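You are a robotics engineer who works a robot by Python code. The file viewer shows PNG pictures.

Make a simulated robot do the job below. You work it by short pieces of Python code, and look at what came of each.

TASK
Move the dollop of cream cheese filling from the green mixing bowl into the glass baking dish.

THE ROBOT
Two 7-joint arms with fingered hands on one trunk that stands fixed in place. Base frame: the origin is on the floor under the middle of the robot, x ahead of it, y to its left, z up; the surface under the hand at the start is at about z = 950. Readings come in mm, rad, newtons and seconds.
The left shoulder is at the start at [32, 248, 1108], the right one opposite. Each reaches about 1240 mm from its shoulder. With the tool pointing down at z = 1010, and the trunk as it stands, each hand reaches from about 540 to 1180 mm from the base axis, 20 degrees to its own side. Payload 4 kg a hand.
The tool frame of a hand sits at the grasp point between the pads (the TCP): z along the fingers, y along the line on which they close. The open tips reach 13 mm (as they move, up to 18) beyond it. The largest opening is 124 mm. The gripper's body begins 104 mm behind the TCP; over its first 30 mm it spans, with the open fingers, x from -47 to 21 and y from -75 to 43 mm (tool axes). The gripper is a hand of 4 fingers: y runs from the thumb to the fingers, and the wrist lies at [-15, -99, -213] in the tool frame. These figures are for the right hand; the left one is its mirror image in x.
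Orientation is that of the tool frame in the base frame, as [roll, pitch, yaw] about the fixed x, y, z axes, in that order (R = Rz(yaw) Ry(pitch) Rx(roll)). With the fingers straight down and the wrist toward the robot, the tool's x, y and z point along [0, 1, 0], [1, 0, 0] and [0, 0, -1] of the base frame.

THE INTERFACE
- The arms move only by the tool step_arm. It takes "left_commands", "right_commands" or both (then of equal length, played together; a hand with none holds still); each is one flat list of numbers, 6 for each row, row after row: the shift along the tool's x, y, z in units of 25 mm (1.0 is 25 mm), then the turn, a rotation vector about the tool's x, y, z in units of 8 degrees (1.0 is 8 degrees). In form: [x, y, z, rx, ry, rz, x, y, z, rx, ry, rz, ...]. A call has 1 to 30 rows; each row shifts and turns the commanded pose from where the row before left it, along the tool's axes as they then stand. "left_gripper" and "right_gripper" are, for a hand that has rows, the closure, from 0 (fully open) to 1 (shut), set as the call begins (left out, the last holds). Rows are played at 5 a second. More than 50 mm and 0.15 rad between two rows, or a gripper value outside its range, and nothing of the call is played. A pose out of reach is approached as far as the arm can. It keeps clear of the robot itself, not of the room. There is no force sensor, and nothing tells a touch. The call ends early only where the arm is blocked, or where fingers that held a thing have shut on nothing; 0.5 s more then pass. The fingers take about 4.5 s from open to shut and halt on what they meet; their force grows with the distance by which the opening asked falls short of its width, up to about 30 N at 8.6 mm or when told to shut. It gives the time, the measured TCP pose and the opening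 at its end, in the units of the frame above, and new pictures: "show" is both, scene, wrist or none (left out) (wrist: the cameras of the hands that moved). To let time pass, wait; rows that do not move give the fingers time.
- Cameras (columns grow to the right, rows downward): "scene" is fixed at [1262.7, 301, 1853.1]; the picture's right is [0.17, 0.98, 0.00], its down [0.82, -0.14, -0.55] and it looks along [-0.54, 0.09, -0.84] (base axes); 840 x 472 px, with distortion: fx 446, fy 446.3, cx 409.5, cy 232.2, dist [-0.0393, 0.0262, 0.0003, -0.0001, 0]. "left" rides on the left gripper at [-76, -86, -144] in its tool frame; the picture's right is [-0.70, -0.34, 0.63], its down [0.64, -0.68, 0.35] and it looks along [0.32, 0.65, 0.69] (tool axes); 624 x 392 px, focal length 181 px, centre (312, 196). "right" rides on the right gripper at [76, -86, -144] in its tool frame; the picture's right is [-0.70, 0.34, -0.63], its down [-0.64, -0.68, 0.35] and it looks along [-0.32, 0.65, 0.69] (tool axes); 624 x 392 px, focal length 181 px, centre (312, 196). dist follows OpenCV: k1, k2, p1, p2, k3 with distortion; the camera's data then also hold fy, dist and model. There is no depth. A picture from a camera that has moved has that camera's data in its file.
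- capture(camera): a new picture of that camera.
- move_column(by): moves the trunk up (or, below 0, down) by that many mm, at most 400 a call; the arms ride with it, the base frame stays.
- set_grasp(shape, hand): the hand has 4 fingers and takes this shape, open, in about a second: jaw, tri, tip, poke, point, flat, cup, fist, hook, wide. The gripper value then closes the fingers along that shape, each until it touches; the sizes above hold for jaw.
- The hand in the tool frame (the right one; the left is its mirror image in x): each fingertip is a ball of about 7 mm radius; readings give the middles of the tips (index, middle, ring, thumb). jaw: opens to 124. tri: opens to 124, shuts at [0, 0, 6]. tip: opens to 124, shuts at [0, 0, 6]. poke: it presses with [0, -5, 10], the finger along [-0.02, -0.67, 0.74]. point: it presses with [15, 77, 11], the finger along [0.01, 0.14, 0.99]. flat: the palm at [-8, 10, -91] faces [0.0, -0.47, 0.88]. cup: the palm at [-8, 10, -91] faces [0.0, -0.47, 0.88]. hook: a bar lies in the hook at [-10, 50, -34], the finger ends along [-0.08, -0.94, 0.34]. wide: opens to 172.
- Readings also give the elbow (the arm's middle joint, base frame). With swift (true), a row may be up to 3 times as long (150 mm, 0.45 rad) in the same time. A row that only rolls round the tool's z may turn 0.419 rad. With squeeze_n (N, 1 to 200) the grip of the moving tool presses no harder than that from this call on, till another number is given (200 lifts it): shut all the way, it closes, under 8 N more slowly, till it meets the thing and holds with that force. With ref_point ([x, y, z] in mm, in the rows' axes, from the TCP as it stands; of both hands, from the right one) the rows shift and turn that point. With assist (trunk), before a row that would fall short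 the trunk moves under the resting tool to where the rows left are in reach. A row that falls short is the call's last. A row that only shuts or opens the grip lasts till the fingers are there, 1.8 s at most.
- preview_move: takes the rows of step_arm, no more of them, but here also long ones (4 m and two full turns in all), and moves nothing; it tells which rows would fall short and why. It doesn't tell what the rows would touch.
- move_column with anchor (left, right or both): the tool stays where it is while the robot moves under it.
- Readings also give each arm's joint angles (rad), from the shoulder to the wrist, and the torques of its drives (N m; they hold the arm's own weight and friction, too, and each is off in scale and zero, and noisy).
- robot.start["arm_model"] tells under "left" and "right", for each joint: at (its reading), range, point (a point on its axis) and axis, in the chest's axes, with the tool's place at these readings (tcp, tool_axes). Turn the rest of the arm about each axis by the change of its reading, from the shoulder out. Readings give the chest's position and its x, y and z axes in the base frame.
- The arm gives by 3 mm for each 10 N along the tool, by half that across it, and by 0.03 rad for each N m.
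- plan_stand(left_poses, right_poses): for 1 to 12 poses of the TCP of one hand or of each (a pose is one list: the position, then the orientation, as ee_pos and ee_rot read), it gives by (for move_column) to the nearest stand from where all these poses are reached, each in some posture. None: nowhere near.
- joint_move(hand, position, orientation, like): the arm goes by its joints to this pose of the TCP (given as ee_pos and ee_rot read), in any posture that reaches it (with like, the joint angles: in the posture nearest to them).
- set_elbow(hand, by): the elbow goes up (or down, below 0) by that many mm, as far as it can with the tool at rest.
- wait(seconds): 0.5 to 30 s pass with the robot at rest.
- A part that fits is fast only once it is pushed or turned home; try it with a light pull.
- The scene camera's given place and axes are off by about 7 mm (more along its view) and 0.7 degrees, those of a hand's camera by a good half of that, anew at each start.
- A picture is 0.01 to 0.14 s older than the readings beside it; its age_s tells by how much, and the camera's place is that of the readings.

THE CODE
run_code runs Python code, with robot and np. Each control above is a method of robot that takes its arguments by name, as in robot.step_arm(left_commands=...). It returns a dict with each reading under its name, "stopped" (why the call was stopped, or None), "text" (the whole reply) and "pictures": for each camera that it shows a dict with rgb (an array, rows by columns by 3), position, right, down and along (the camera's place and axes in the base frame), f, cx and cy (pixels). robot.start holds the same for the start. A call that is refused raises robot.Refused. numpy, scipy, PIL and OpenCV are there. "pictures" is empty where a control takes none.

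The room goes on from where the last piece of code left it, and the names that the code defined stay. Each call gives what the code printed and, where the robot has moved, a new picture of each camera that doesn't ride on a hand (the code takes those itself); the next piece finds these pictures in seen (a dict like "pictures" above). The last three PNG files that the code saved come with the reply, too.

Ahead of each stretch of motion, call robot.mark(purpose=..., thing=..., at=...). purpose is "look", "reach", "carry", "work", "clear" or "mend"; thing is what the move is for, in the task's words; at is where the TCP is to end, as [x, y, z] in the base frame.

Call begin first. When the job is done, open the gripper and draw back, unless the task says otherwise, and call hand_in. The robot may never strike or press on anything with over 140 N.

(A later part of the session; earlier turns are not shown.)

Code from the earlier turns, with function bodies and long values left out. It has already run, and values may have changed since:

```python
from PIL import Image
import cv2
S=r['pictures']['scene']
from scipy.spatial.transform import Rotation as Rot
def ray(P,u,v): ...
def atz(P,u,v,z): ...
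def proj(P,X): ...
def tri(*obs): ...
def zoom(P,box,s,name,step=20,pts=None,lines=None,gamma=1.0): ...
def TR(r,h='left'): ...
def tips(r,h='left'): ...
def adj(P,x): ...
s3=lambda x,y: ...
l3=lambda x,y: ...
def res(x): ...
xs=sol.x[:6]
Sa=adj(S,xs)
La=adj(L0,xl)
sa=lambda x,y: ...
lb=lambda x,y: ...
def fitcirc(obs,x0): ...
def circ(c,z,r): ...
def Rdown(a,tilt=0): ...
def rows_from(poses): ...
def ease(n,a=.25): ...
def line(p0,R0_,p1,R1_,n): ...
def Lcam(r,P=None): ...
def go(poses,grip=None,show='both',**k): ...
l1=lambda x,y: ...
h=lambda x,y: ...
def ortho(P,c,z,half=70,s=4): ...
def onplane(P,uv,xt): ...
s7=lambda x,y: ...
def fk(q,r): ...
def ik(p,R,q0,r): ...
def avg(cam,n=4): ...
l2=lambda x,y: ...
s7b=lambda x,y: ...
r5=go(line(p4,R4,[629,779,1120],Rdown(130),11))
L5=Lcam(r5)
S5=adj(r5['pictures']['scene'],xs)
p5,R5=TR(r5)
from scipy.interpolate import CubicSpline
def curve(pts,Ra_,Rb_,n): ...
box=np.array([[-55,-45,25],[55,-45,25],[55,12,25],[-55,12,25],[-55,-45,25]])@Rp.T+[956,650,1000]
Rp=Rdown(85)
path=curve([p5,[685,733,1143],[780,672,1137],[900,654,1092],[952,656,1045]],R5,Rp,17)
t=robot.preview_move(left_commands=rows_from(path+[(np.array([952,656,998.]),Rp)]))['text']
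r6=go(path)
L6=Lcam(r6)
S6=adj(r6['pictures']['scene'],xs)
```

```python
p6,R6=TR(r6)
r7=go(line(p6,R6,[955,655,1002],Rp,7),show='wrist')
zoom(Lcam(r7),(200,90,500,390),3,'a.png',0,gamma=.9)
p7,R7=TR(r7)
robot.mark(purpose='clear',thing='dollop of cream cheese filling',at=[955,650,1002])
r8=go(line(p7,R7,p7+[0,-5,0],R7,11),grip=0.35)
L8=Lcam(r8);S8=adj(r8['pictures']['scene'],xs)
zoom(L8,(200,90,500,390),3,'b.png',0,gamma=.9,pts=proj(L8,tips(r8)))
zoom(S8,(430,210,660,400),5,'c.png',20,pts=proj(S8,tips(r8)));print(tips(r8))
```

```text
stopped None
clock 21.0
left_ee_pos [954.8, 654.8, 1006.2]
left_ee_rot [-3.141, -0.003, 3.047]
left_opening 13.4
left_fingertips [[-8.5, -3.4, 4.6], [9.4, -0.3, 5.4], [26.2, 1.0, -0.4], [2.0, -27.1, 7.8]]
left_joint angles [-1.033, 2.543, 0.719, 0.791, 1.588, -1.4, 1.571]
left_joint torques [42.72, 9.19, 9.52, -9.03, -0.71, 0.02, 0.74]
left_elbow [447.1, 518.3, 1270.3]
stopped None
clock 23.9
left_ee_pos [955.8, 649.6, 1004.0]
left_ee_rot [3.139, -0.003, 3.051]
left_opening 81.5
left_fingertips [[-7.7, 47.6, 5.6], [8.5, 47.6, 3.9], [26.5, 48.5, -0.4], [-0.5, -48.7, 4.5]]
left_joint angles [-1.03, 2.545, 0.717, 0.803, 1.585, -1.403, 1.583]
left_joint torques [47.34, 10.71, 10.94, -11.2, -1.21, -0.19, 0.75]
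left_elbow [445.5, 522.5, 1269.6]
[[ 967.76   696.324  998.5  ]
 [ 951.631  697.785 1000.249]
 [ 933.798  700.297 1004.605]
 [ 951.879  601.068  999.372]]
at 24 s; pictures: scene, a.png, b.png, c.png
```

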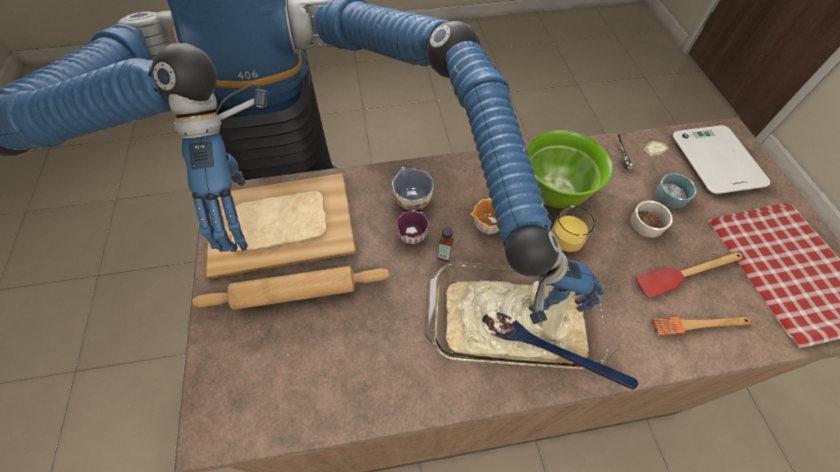

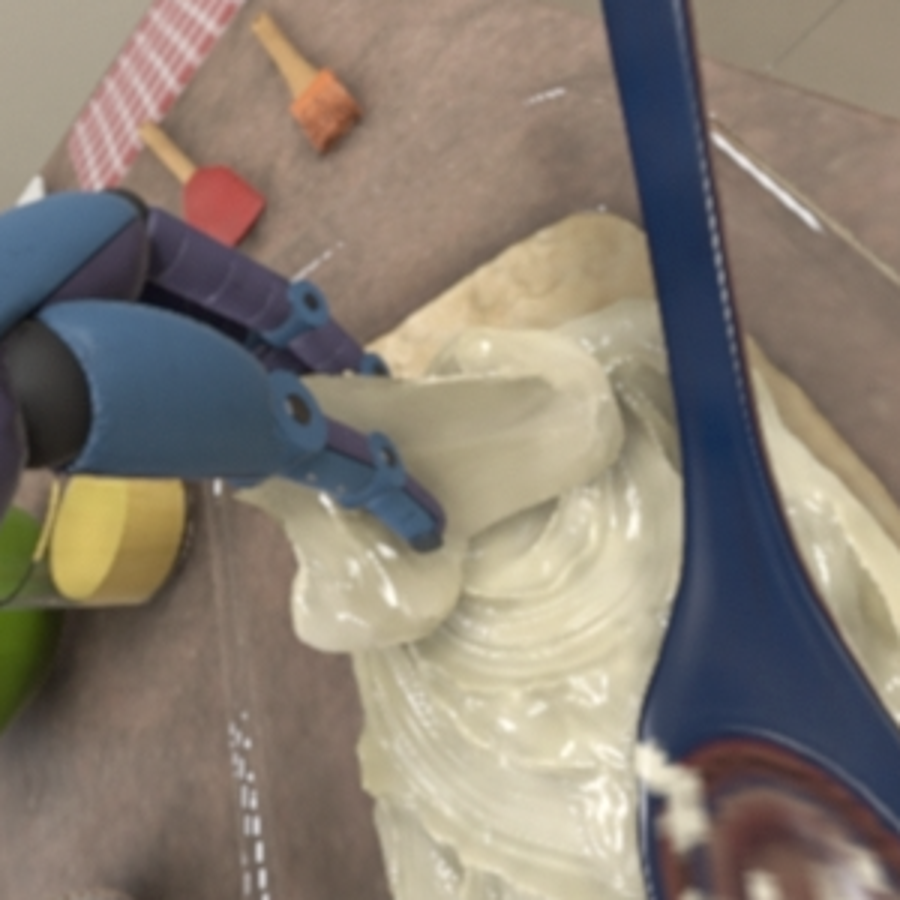

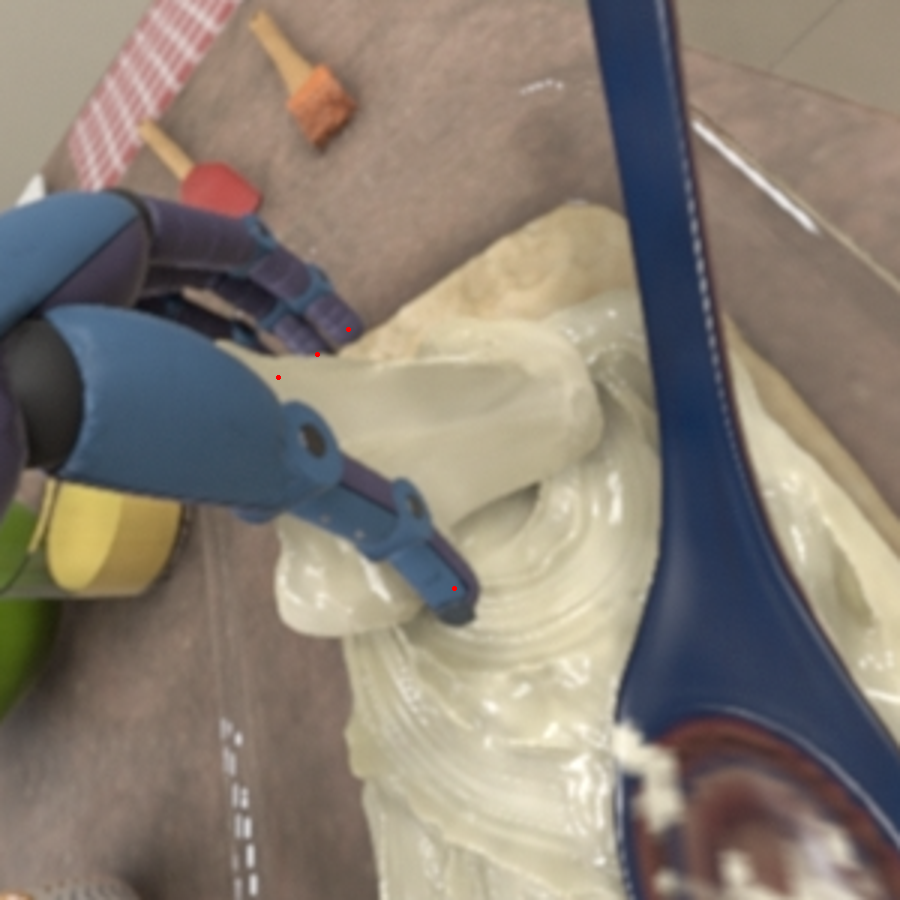

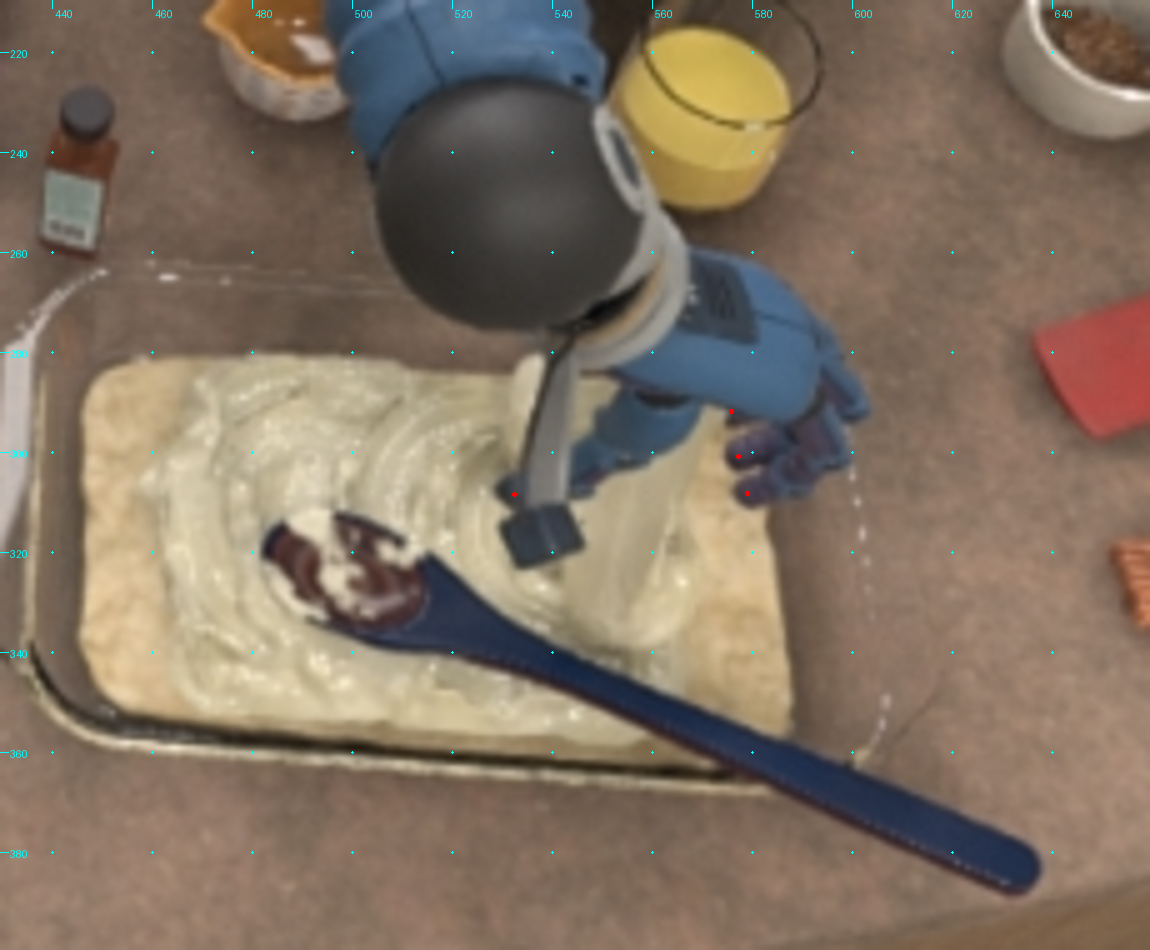

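```python
l8=lambda x,y:(200+x/3-.5,90+y/3-.5)
s5=lambda x,y:(430+x/5-.5,210+y/5-.5)
for z in (995,1000,1005,1010,1015,1020):
    A=atz(Sa,*s3(480,495),z);B=atz(Sa,*s3(795,525),z);u=(B-A)/np.linalg.norm(B-A);n=np.array([u[1],-u[0],0])
    print(z,[round(float((atz(P,*uv,z)-A)@n),1) for P,uv in [(La,l3(380,532)),(La,l3(620,357)),(L8,l8(208,540)),(L8,l8(248,860))]])
for n,a,b in [('fin',(705,410),(222,342)),('lobeA',(590,635),(590,450)),('lobeB',(520,362),(285,610)),('hl',(680,580),(470,330))]:
    print(n,tri((S8,*s5(*a)),(L8,*l8(*b))))
print('swirl',tri((Sa,*s3(678,645)),(L6,200+645/3.5,90+625/3.5)))
print('dough corner',tri((S8,*s5(790,735)),(L8,*l8(595,205))))
print('fin when held',[ (R5.T@(tri((S5,*s7b(*a)),(L5,*l2(*b)))[0]-p5),tri((S5,*s7b(*a)),(L5,*l2(*b)))[1]) for a,b in [((540,252),(235,405)),((612,305),(390,428)),((470,285),(245,615))]])
```

```text
995 [10.4, 19.9, -12.9, -4.8]
1000 [2.2, 11.6, -9.6, -1.8]
1005 [-5.9, 3.3, -6.3, 1.2]
1010 [-14.1, -5.0, -3.0, 4.3]
1015 [-22.3, -13.3, 0.3, 7.3]
1020 [-30.5, -21.6, 3.6, 10.3]
fin (array([ 958.816,  661.518, 1067.719]), [np.float64(3.0), np.float64(3.0)])
lobeA (array([999.858, 625.151, 952.269]), [np.float64(4.3), np.float64(4.3)])
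lobeB (array([ 895.65 ,  624.395, 1001.884]), [np.float64(3.4), np.float64(3.4)])
hl (array([1002.916,  650.367, 1010.46 ]), [np.float64(0.8), np.float64(0.8)])
swirl (array([ 992.095,  593.764, 1073.296]), [np.float64(3.2), np.float64(3.2)])
dough corner (array([1060.337,  687.09 ,  962.949]), [np.float64(5.0), np.float64(5.0)])
fin when held [(array([24.483, 46.571, -8.03 ]), [np.float64(4.8), np.float64(4.8)]), (array([-15.1  ,   2.705, -31.923]), [np.float64(3.2), np.float64(3.2)]), (array([ 28.479,  -5.754, -24.545]), [np.float64(0.7), np.float64(0.7)])]
at 24 s; pictures: none, as the robot has not moved
```

```python
p8,R8=TR(r8)
path=curve([p8,p8+[-1,-1,40],[945,648,1095],[865,648,1160]],R8,Rp,12)
t=robot.preview_move(left_commands=rows_from(path))['text'];print(t,np.array([q for q,_ in path]).round(0))
assert t.startswith('every row')
robot.mark(purpose='clear',thing='dollop of cream cheese filling',at=[865,648,1160])
r9=go(path)
L9=Lcam(r9,avg('left',2));S9=adj(avg('scene',3),xs)
zoom(L9,(0,0,624,392),2,'a.png',0)
zoom(S9,(490,240,630,380),8,'b.png',10)
c=proj(L9,[955,640,995])[0].astype(int);print(c)
zoom(L9,(c[0]-70,c[1]-70,c[0]+70,c[1]+70),8,'c.png',10)
```

```text
every row is in reach
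left fingertips at the last pose, as now bent (base frame): [[876.0, 694.0, 1154.0], [859.0, 696.0, 1155.0], [842.0, 698.0, 1159.0], [860.0, 599.0, 1155.0]] [[ 956.  650. 1004.]
 [ 956.  650. 1007.]
 [ 956.  649. 1017.]
 [ 955.  649. 1033.]
 [ 954.  648. 1056.]
 [ 950.  648. 1079.]
 [ 943.  648. 1100.]
 [ 929.  648. 1117.]
 [ 912.  648. 1132.]
 [ 892.  648. 1145.]
 [ 877.  648. 1153.]
 [ 868.  648. 1158.]
 [ 865.  648. 1160.]]
stopped None
clock 26.8
left_ee_pos [863.6, 647.2, 1157.6]
left_ee_rot [3.137, -0.003, 3.051]
left_opening 81.5
left_fingertips [[-7.7, 47.6, 5.6], [8.5, 47.6, 3.9], [26.5, 48.5, -0.4], [-0.5, -48.7, 4.5]]
left_joint angles [-0.737, 2.416, 0.728, 1.077, 1.517, -1.592, 1.593]
left_joint torques [40.73, 18.0, 13.57, -9.72, -1.1, -0.32, 0.76]
left_elbow [352.8, 575.9, 1357.2]
[435 218]
at 27 s; pictures: scene, a.png, b.png, c.png
```

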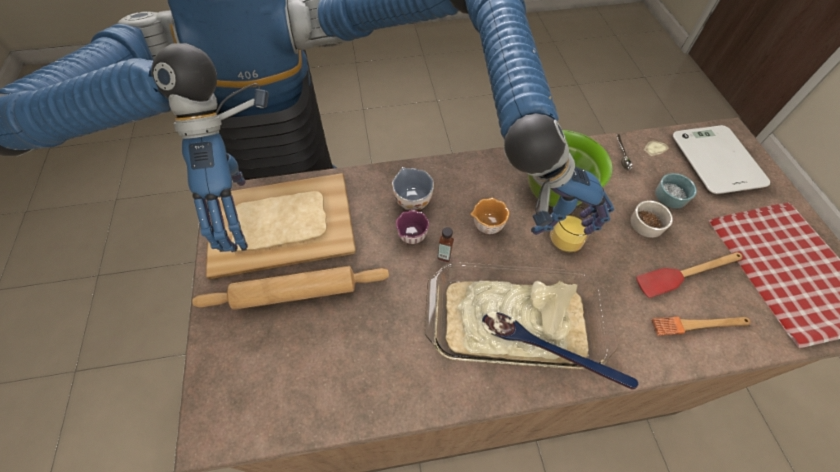

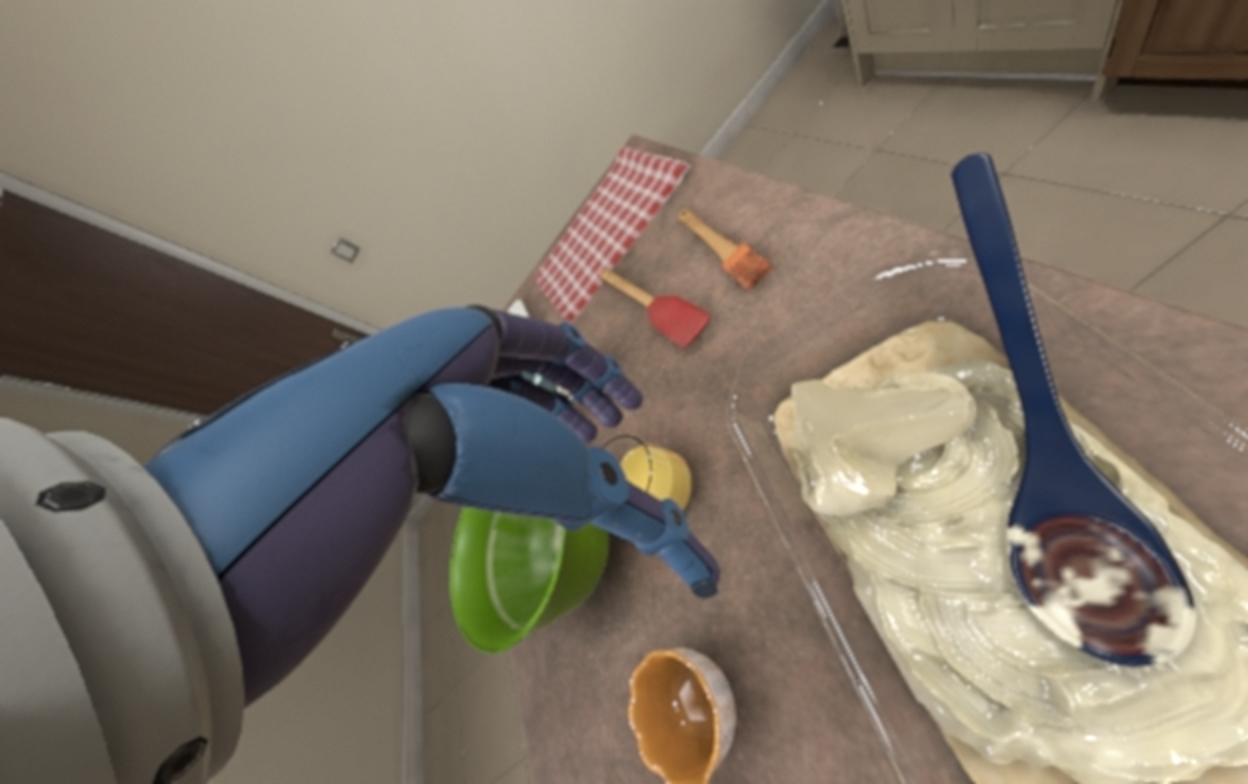

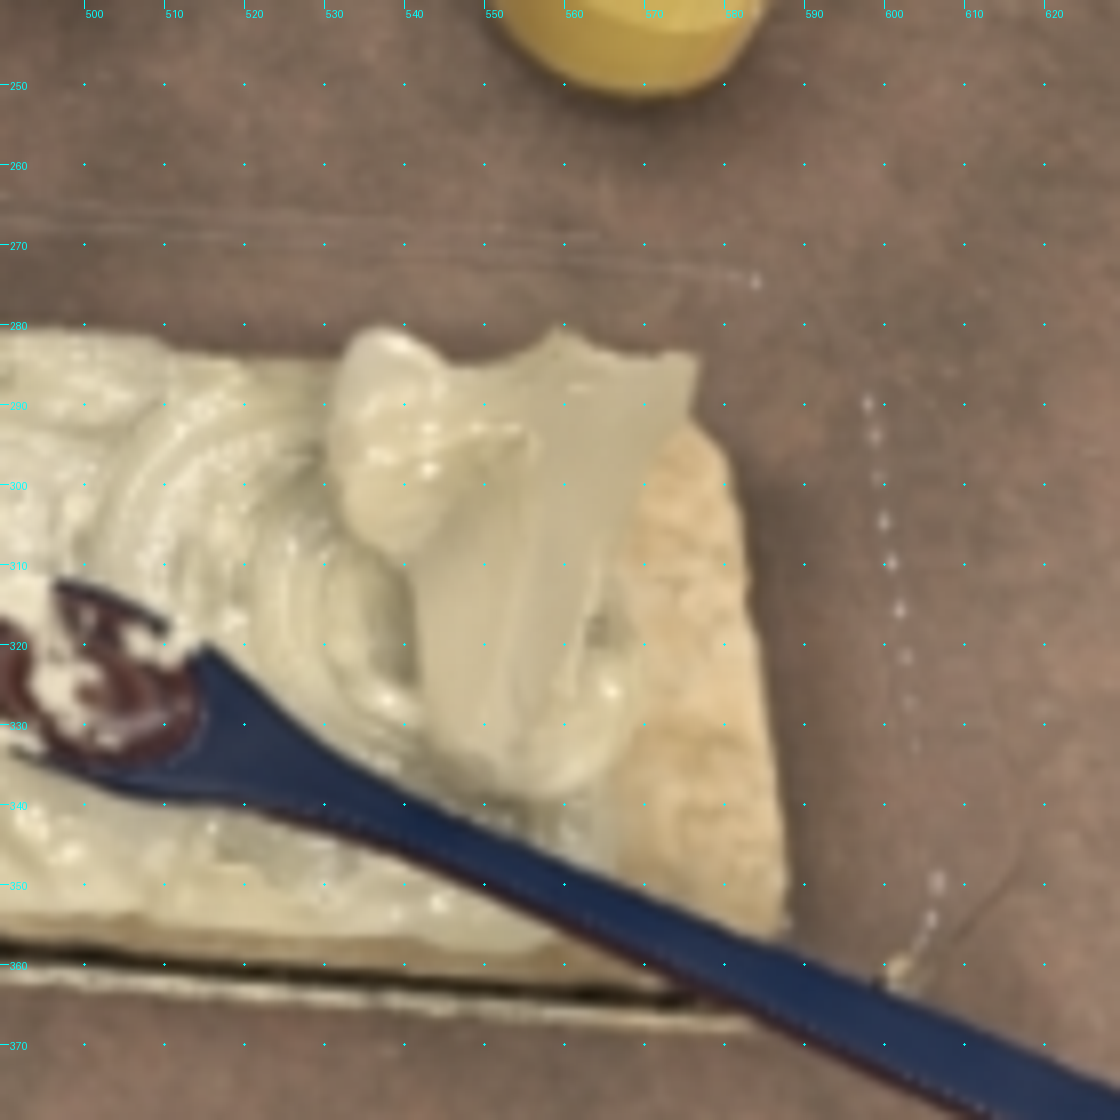

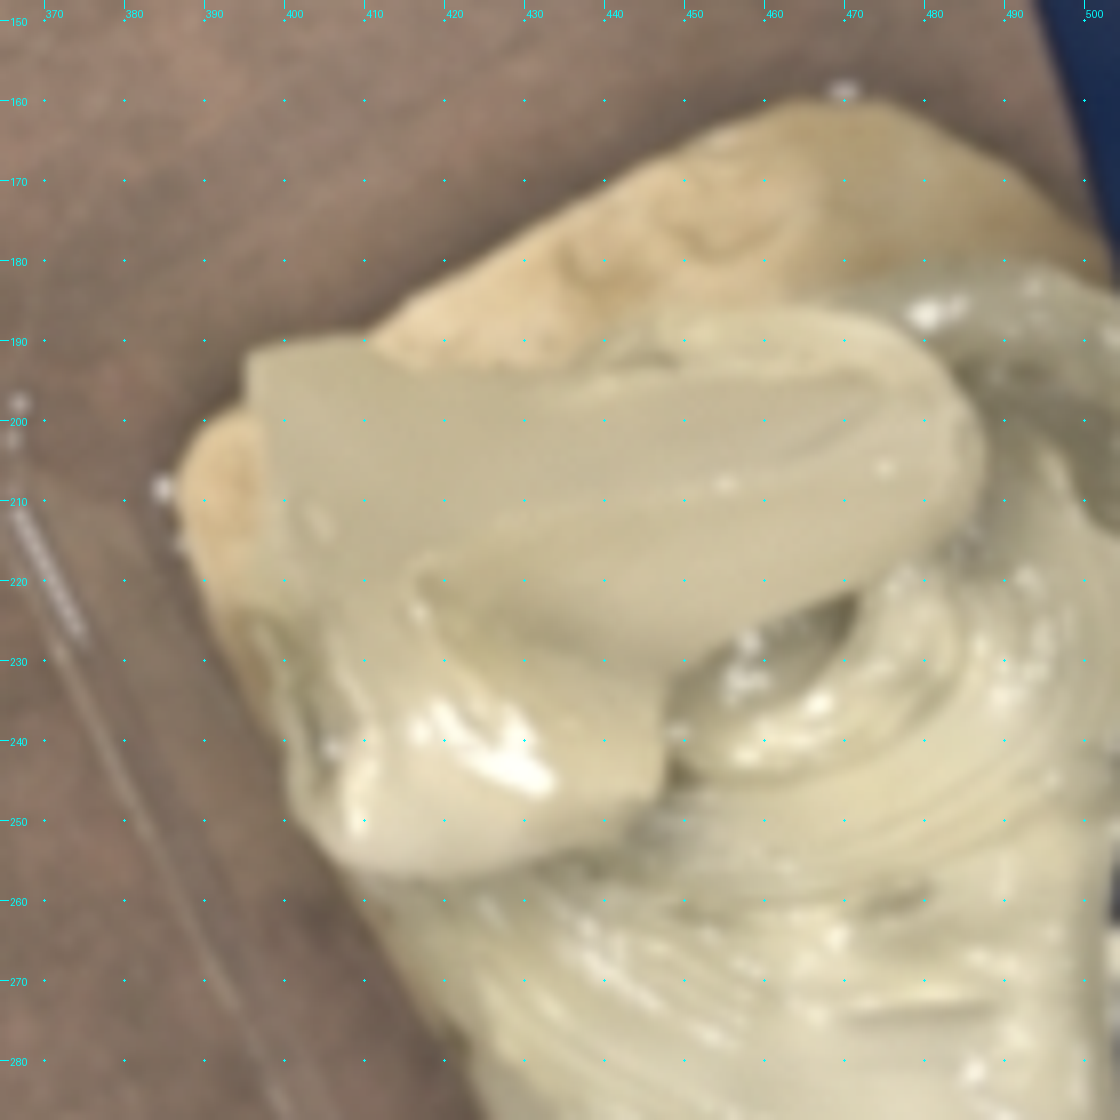

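```python
s9=lambda x,y:(490+x/8-.5,240+y/8-.5)
l9=lambda x,y:(365+x/8-.5,148+y/8-.5)
for n,a,b in [('fin top',(698,355),(245,355)),('fin2',(692,415),(365,335)),('fin3',(557,327),(248,600)),('lobeB',(365,332),(335,850)),('notch',(412,560),(672,680)),('lobeA',(490,785),(985,450)),('dent',(522,440),(420,580))]:
    print(n,tri((S9,*s9(*a)),(L9,*l9(*b))))
print('fin',tri((S9,*s9(698,355)),(L9,*l9(245,355)),(L8,*l8(190,350))))
d=np.abs(cv2.GaussianBlur(S9['rgb'],(3,3),0).astype(int)-cv2.GaussianBlur(S['rgb'],(3,3),0).astype(int))
Image.fromarray(np.clip(d*4,0,255).astype(np.uint8)).resize((1260,708)).save('a.png')
```

```text
fin top (array([ 942.541,  677.327, 1067.403]), [np.float64(1.1), np.float64(1.1)])
fin2 (array([ 957.05 ,  668.846, 1065.582]), [np.float64(3.1), np.float64(3.1)])
fin3 (array([ 912.787,  661.85 , 1029.117]), [np.float64(1.9), np.float64(1.9)])
lobeB (array([889.187, 628.447, 991.447]), [np.float64(0.5), np.float64(0.5)])
notch (array([952.813, 619.003, 989.142]), [np.float64(2.5), np.float64(2.5)])
lobeA (array([1012.951,  619.449,  985.41 ]), [np.float64(3.6), np.float64(3.6)])
dent (array([ 935.876,  649.113, 1014.849]), [np.float64(1.2), np.float64(1.2)])
fin (array([ 942.34 ,  680.847, 1060.534]), [np.float64(2.7), np.float64(1.3), np.float64(1.9)])
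at 27 s; pictures: a.png
```

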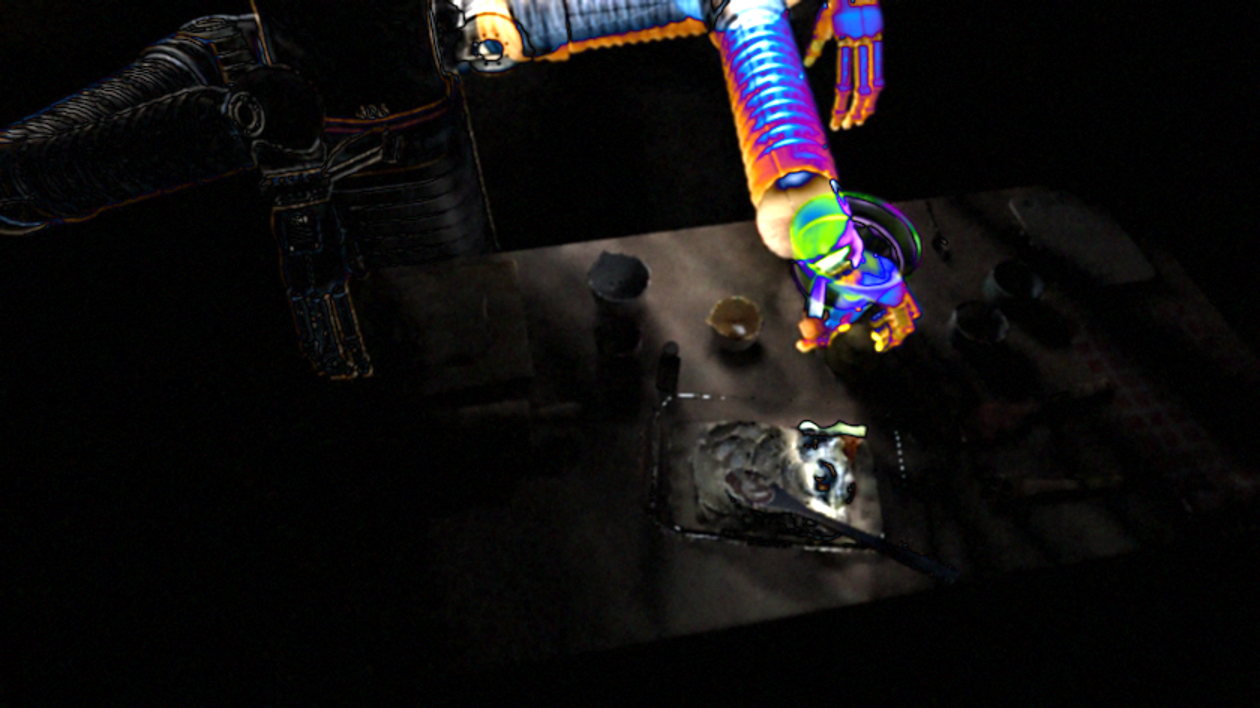

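```python
robot.mark(purpose='mend',thing='dollop of cream cheese filling',at=[940,560,1000])
r10=robot.set_grasp(shape='flat',hand='left')
print(r10['text'])
L10=Lcam(r10,avg('left',1));S10=adj(avg('scene',1),xs)
zoom(L10,(0,0,624,392),2,'a.png',0,pts=proj(L10,tips(r10)))
zoom(S10,(490,110,680,350),5,'b.png',20,pts=proj(S10,tips(r10)))
```

```text
clock: 27.7
left_ee_pos: [863.6, 647.1, 1157.8]
left_ee_rot: [3.137, -0.003, 3.051]
left_opening: 116.1
left_shape: flat
left_fingertips: [[-11.9, 117.0, -25.6], [9.9, 127.1, -17.1], [31.6, 115.8, -19.5], [-53.2, 75.3, -51.5]]
left_joint angles: [-0.737, 2.416, 0.728, 1.077, 1.517, -1.593, 1.593]
left_joint torques: [40.32, 18.06, 13.74, -9.31, -1.36, -0.16, 0.85]
left_elbow: [352.8, 575.9, 1357.2]
right_ee_pos: [772.0, 72.7, 1219.3]
right_ee_rot: [-3.14, 0.002, 1.571]
right_opening: 123.9
right_shape: jaw
right_fingertips: [[7.7, 68.7, 4.7], [-9.5, 68.7, 4.3], [-26.3, 69.3, 0.1], [0.1, -69.5, 0.4]]
right_joint angles: [1.972, 0.302, -1.309, 1.52, -1.918, 1.696, -1.988]
right_joint torques: [45.64, 0.14, 19.72, 2.51, -1.03, -0.59, 0.23]
right_elbow: [516.3, -368.1, 1264.5]
trunk travel left (down, up): [-269.0, 209.0]
chest position: [-2.1, 3.7, 1110.7]
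chest axes: [[0.9937, -0.0003, -0.112], [0.0, 1.0, -0.0029], [0.112, 0.0029, 0.9937]]
at 28 s; pictures: scene, a.png, b.png
```

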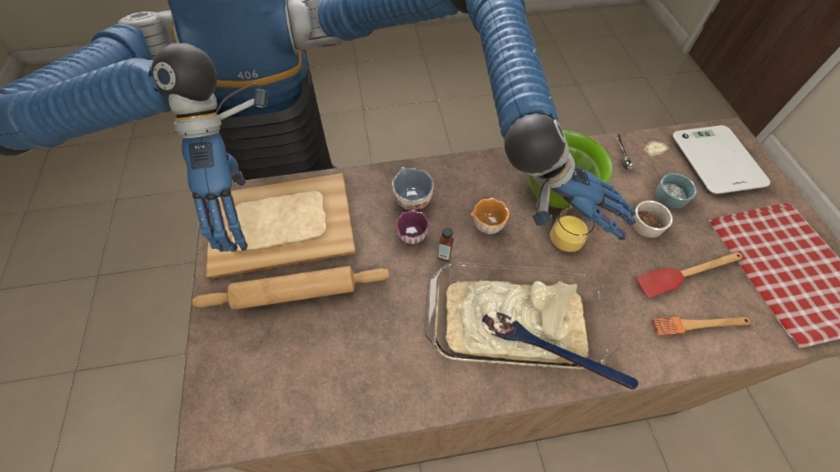

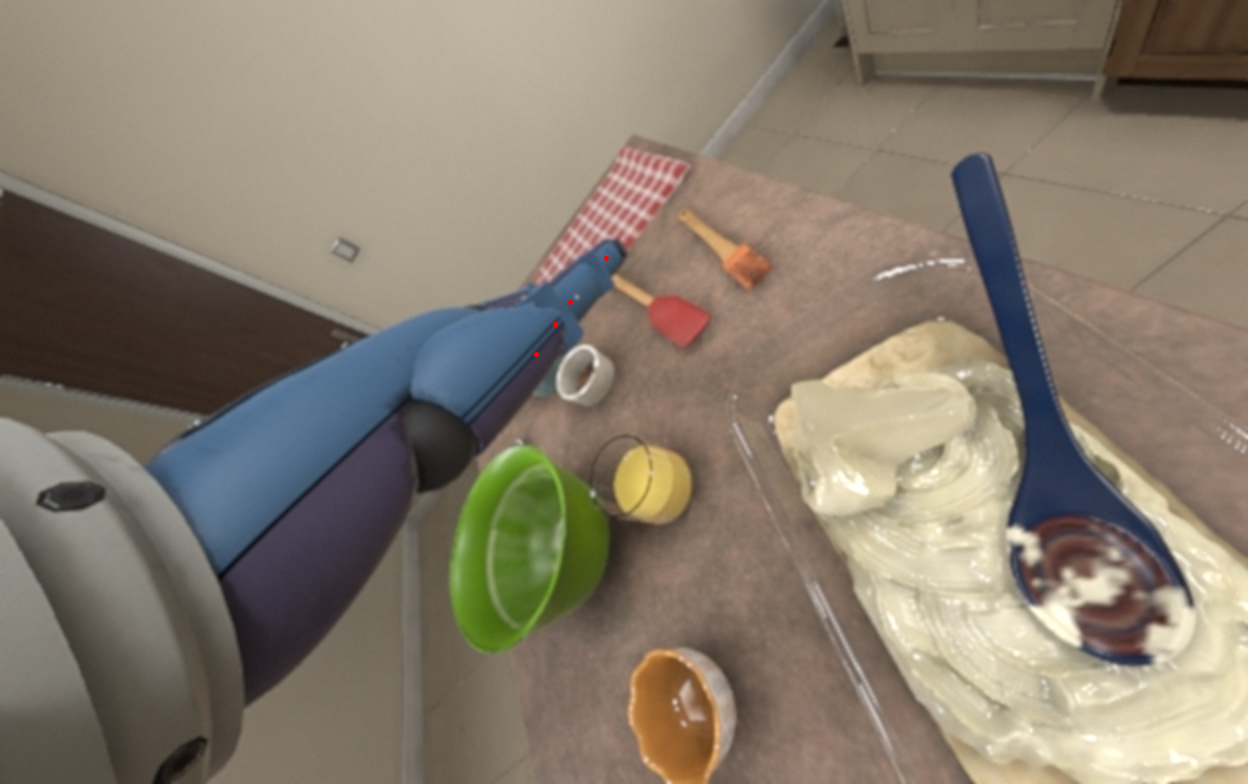

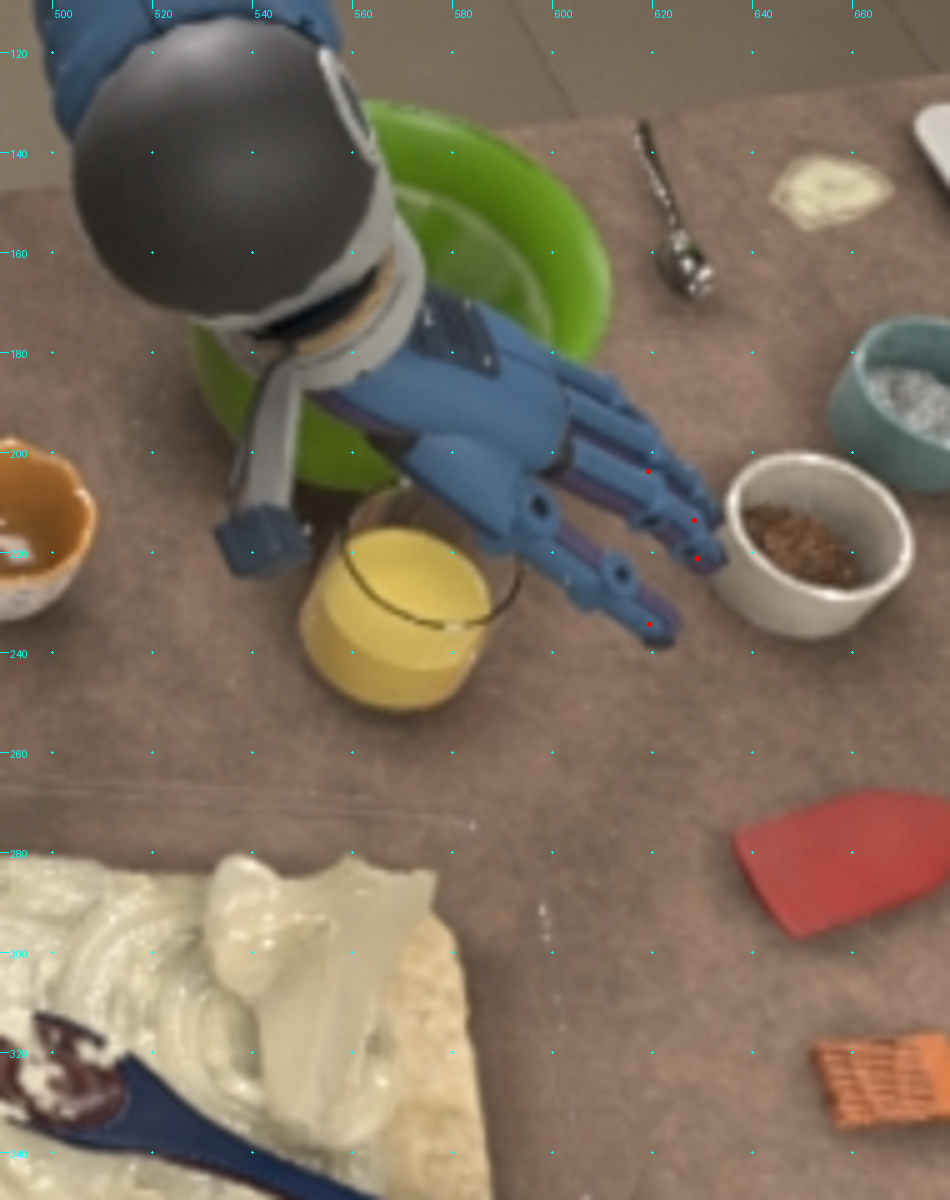

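```python
p10,R10=TR(r10)
print(robot.preview_move(left_commands=[0]*6)['text'],tips(r10))
cp=np.array([9,95,-34.])
Rf=Rdown(82,-18)
def cline(p,R,c1,R1_,n): return [(c-Rr_@cp,Rr_) for c,Rr_ in line(p+R@cp,R,c1,R1_,n)]
path=cline(p10,R10,[946,688,1085],Rf,10)
pe=np.array([945,660,1003.])-Rf@cp
t=robot.preview_move(left_commands=rows_from(path+[(pe,Rf)]))['text'];print(t,pe)
q=np.array(r10['left_joint angles'])
for pp,RR in path[2::2]+[(pe,Rf)]:
    q=ik(pp,RR,q,r10)
print(q,fk(q,r10)[2][[3,5]].round(0).tolist(),pe+Rf@[-76,-86,-144])
assert t.startswith('every row')
robot.mark(purpose='mend',thing='dollop of cream cheese filling',at=[float(v) for v in pe])
r11=go(path)
L11=Lcam(r11);S11=adj(r11['pictures']['scene'],xs)
zoom(L11,(180,60,480,330),4,'a.png',0,pts=proj(L11,tips(r11)))
zoom(S11,(430,210,660,400),5,'b.png',20,pts=proj(S11,tips(r11)));print(tips(r11))
```

```text
every row is in reach
left fingertips at the last pose, as now bent (base frame): [[886.0, 763.0, 1184.0], [865.0, 776.0, 1176.0], [842.0, 766.0, 1179.0], [923.0, 718.0, 1211.0]] [[ 886.103  762.418 1183.901]
 [ 865.285  774.49  1175.513]
 [ 842.658  765.188 1177.926]
 [ 923.527  717.028 1209.485]]
every row is in reach
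left fingertips at the last pose, as now bent (base frame): [[970.0, 681.0, 1003.0], [950.0, 697.0, 999.0], [926.0, 688.0, 998.0], [1004.0, 628.0, 1016.0]] [942.8   579.681 941.307]
[-1.031  2.591  0.634  1.103  1.293 -1.425  1.941] [[458.0, 501.0, 1273.0], [906.0, 423.0, 1114.0]] [1000.485  444.043 1051.684]
stopped None
clock 30.2
left_ee_pos [945.2, 608.1, 1024.7]
left_ee_rot [2.835, 0.003, 3.002]
left_opening 116.1
left_fingertips [[-11.6, 118.1, -25.7], [11.2, 129.4, -20.5], [32.9, 119.8, -25.9], [-47.1, 77.2, -53.1]]
left_joint angles [-0.962, 2.543, 0.716, 1.073, 1.253, -1.494, 1.813]
left_joint torques [46.71, 10.6, 13.04, -10.5, -1.4, -0.37, 0.85]
left_elbow [430.0, 524.8, 1297.4]
[[ 971.095  710.327 1084.88 ]
 [ 950.239  725.722 1083.265]
 [ 927.243  718.065 1085.45 ]
 [ 999.633  658.591 1098.765]]
at 30 s; pictures: scene, a.png, b.png
```

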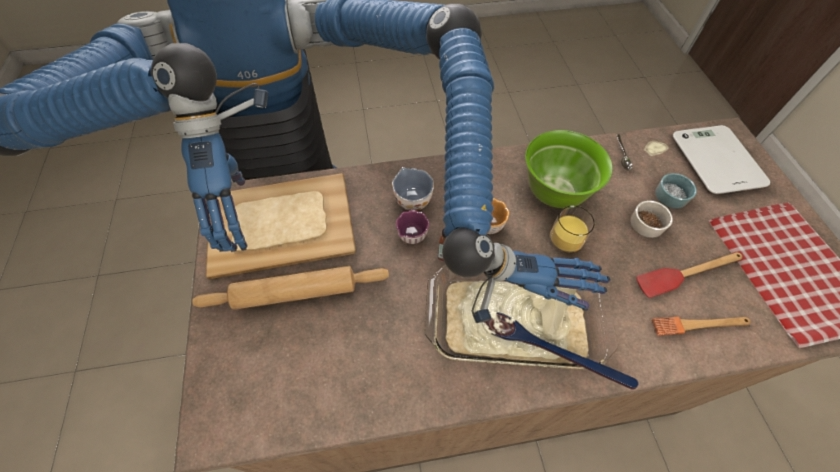

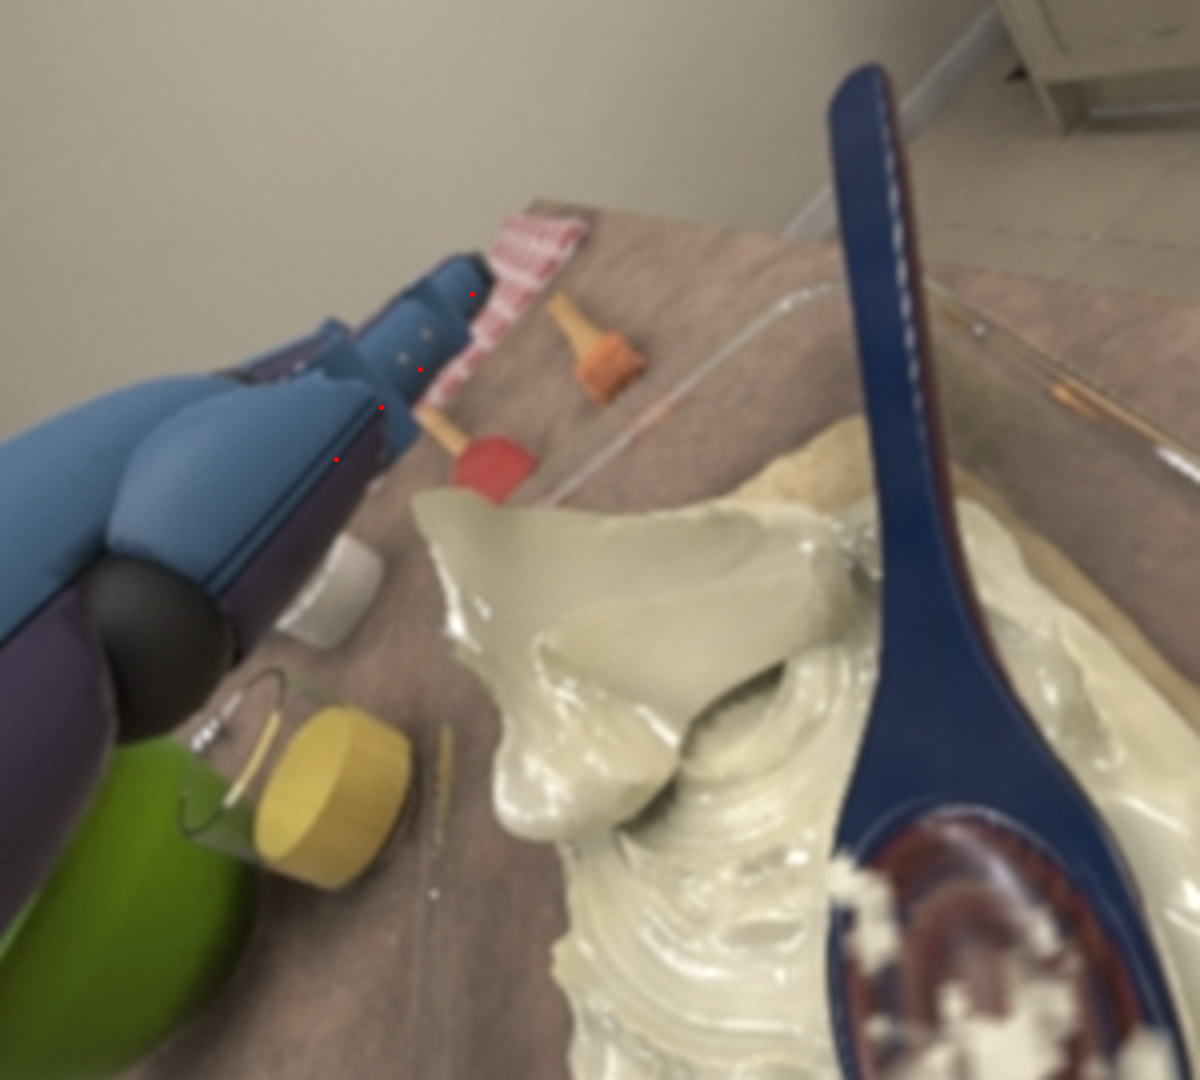

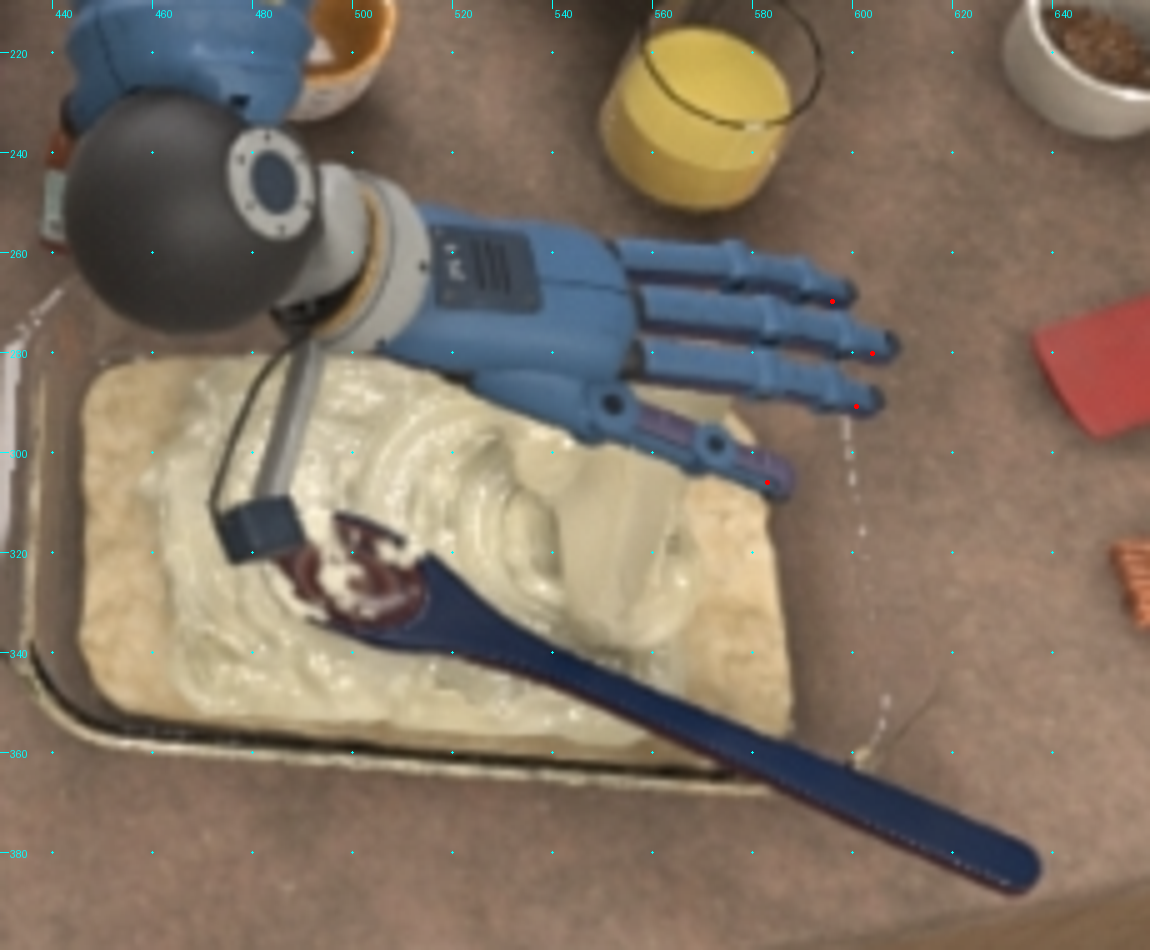

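```python
p11,R11=TR(r11)
l11=lambda x,y:(180+x/4-.5,60+y/4-.5)
print('fin',tri((S9,*s9(698,355)),(L9,*l9(245,355)),(L11,*l11(414,497))))
r12=go(cline(p11,R11,[944,662,1005],Rf,12))
L12=Lcam(r12);S12=adj(r12['pictures']['scene'],xs)
zoom(L12,(180,60,480,330),4,'a.png',0,pts=proj(L12,tips(r12)))
zoom(S12,(430,210,660,400),5,'b.png',20,pts=proj(S12,tips(r12)));print(tips(r12))
```

```text
fin (array([ 943.297,  676.508, 1069.478]), [np.float64(1.0), np.float64(1.6), np.float64(0.9)])
stopped None
clock 33.0
left_ee_pos [942.7, 582.6, 943.7]
left_ee_rot [2.821, 0.001, 3.005]
left_opening 0.1
left_fingertips [[-11.8, 120.0, -26.5], [9.4, 130.1, -18.4], [32.9, 119.8, -25.9], [-47.1, 77.2, -53.1]]
left_joint angles [-1.035, 2.555, 0.7, 1.133, 1.23, -1.473, 1.943]
left_joint torques [45.07, 8.79, 12.37, -9.72, -0.95, -0.38, 0.82]
left_elbow [449.6, 514.7, 1268.6]
[[ 968.698  685.554 1006.677]
 [ 949.353  700.465 1002.151]
 [ 924.415  691.64  1006.   ]
 [ 996.985  632.203 1018.47 ]]
at 33 s; pictures: scene, a.png, b.png
```

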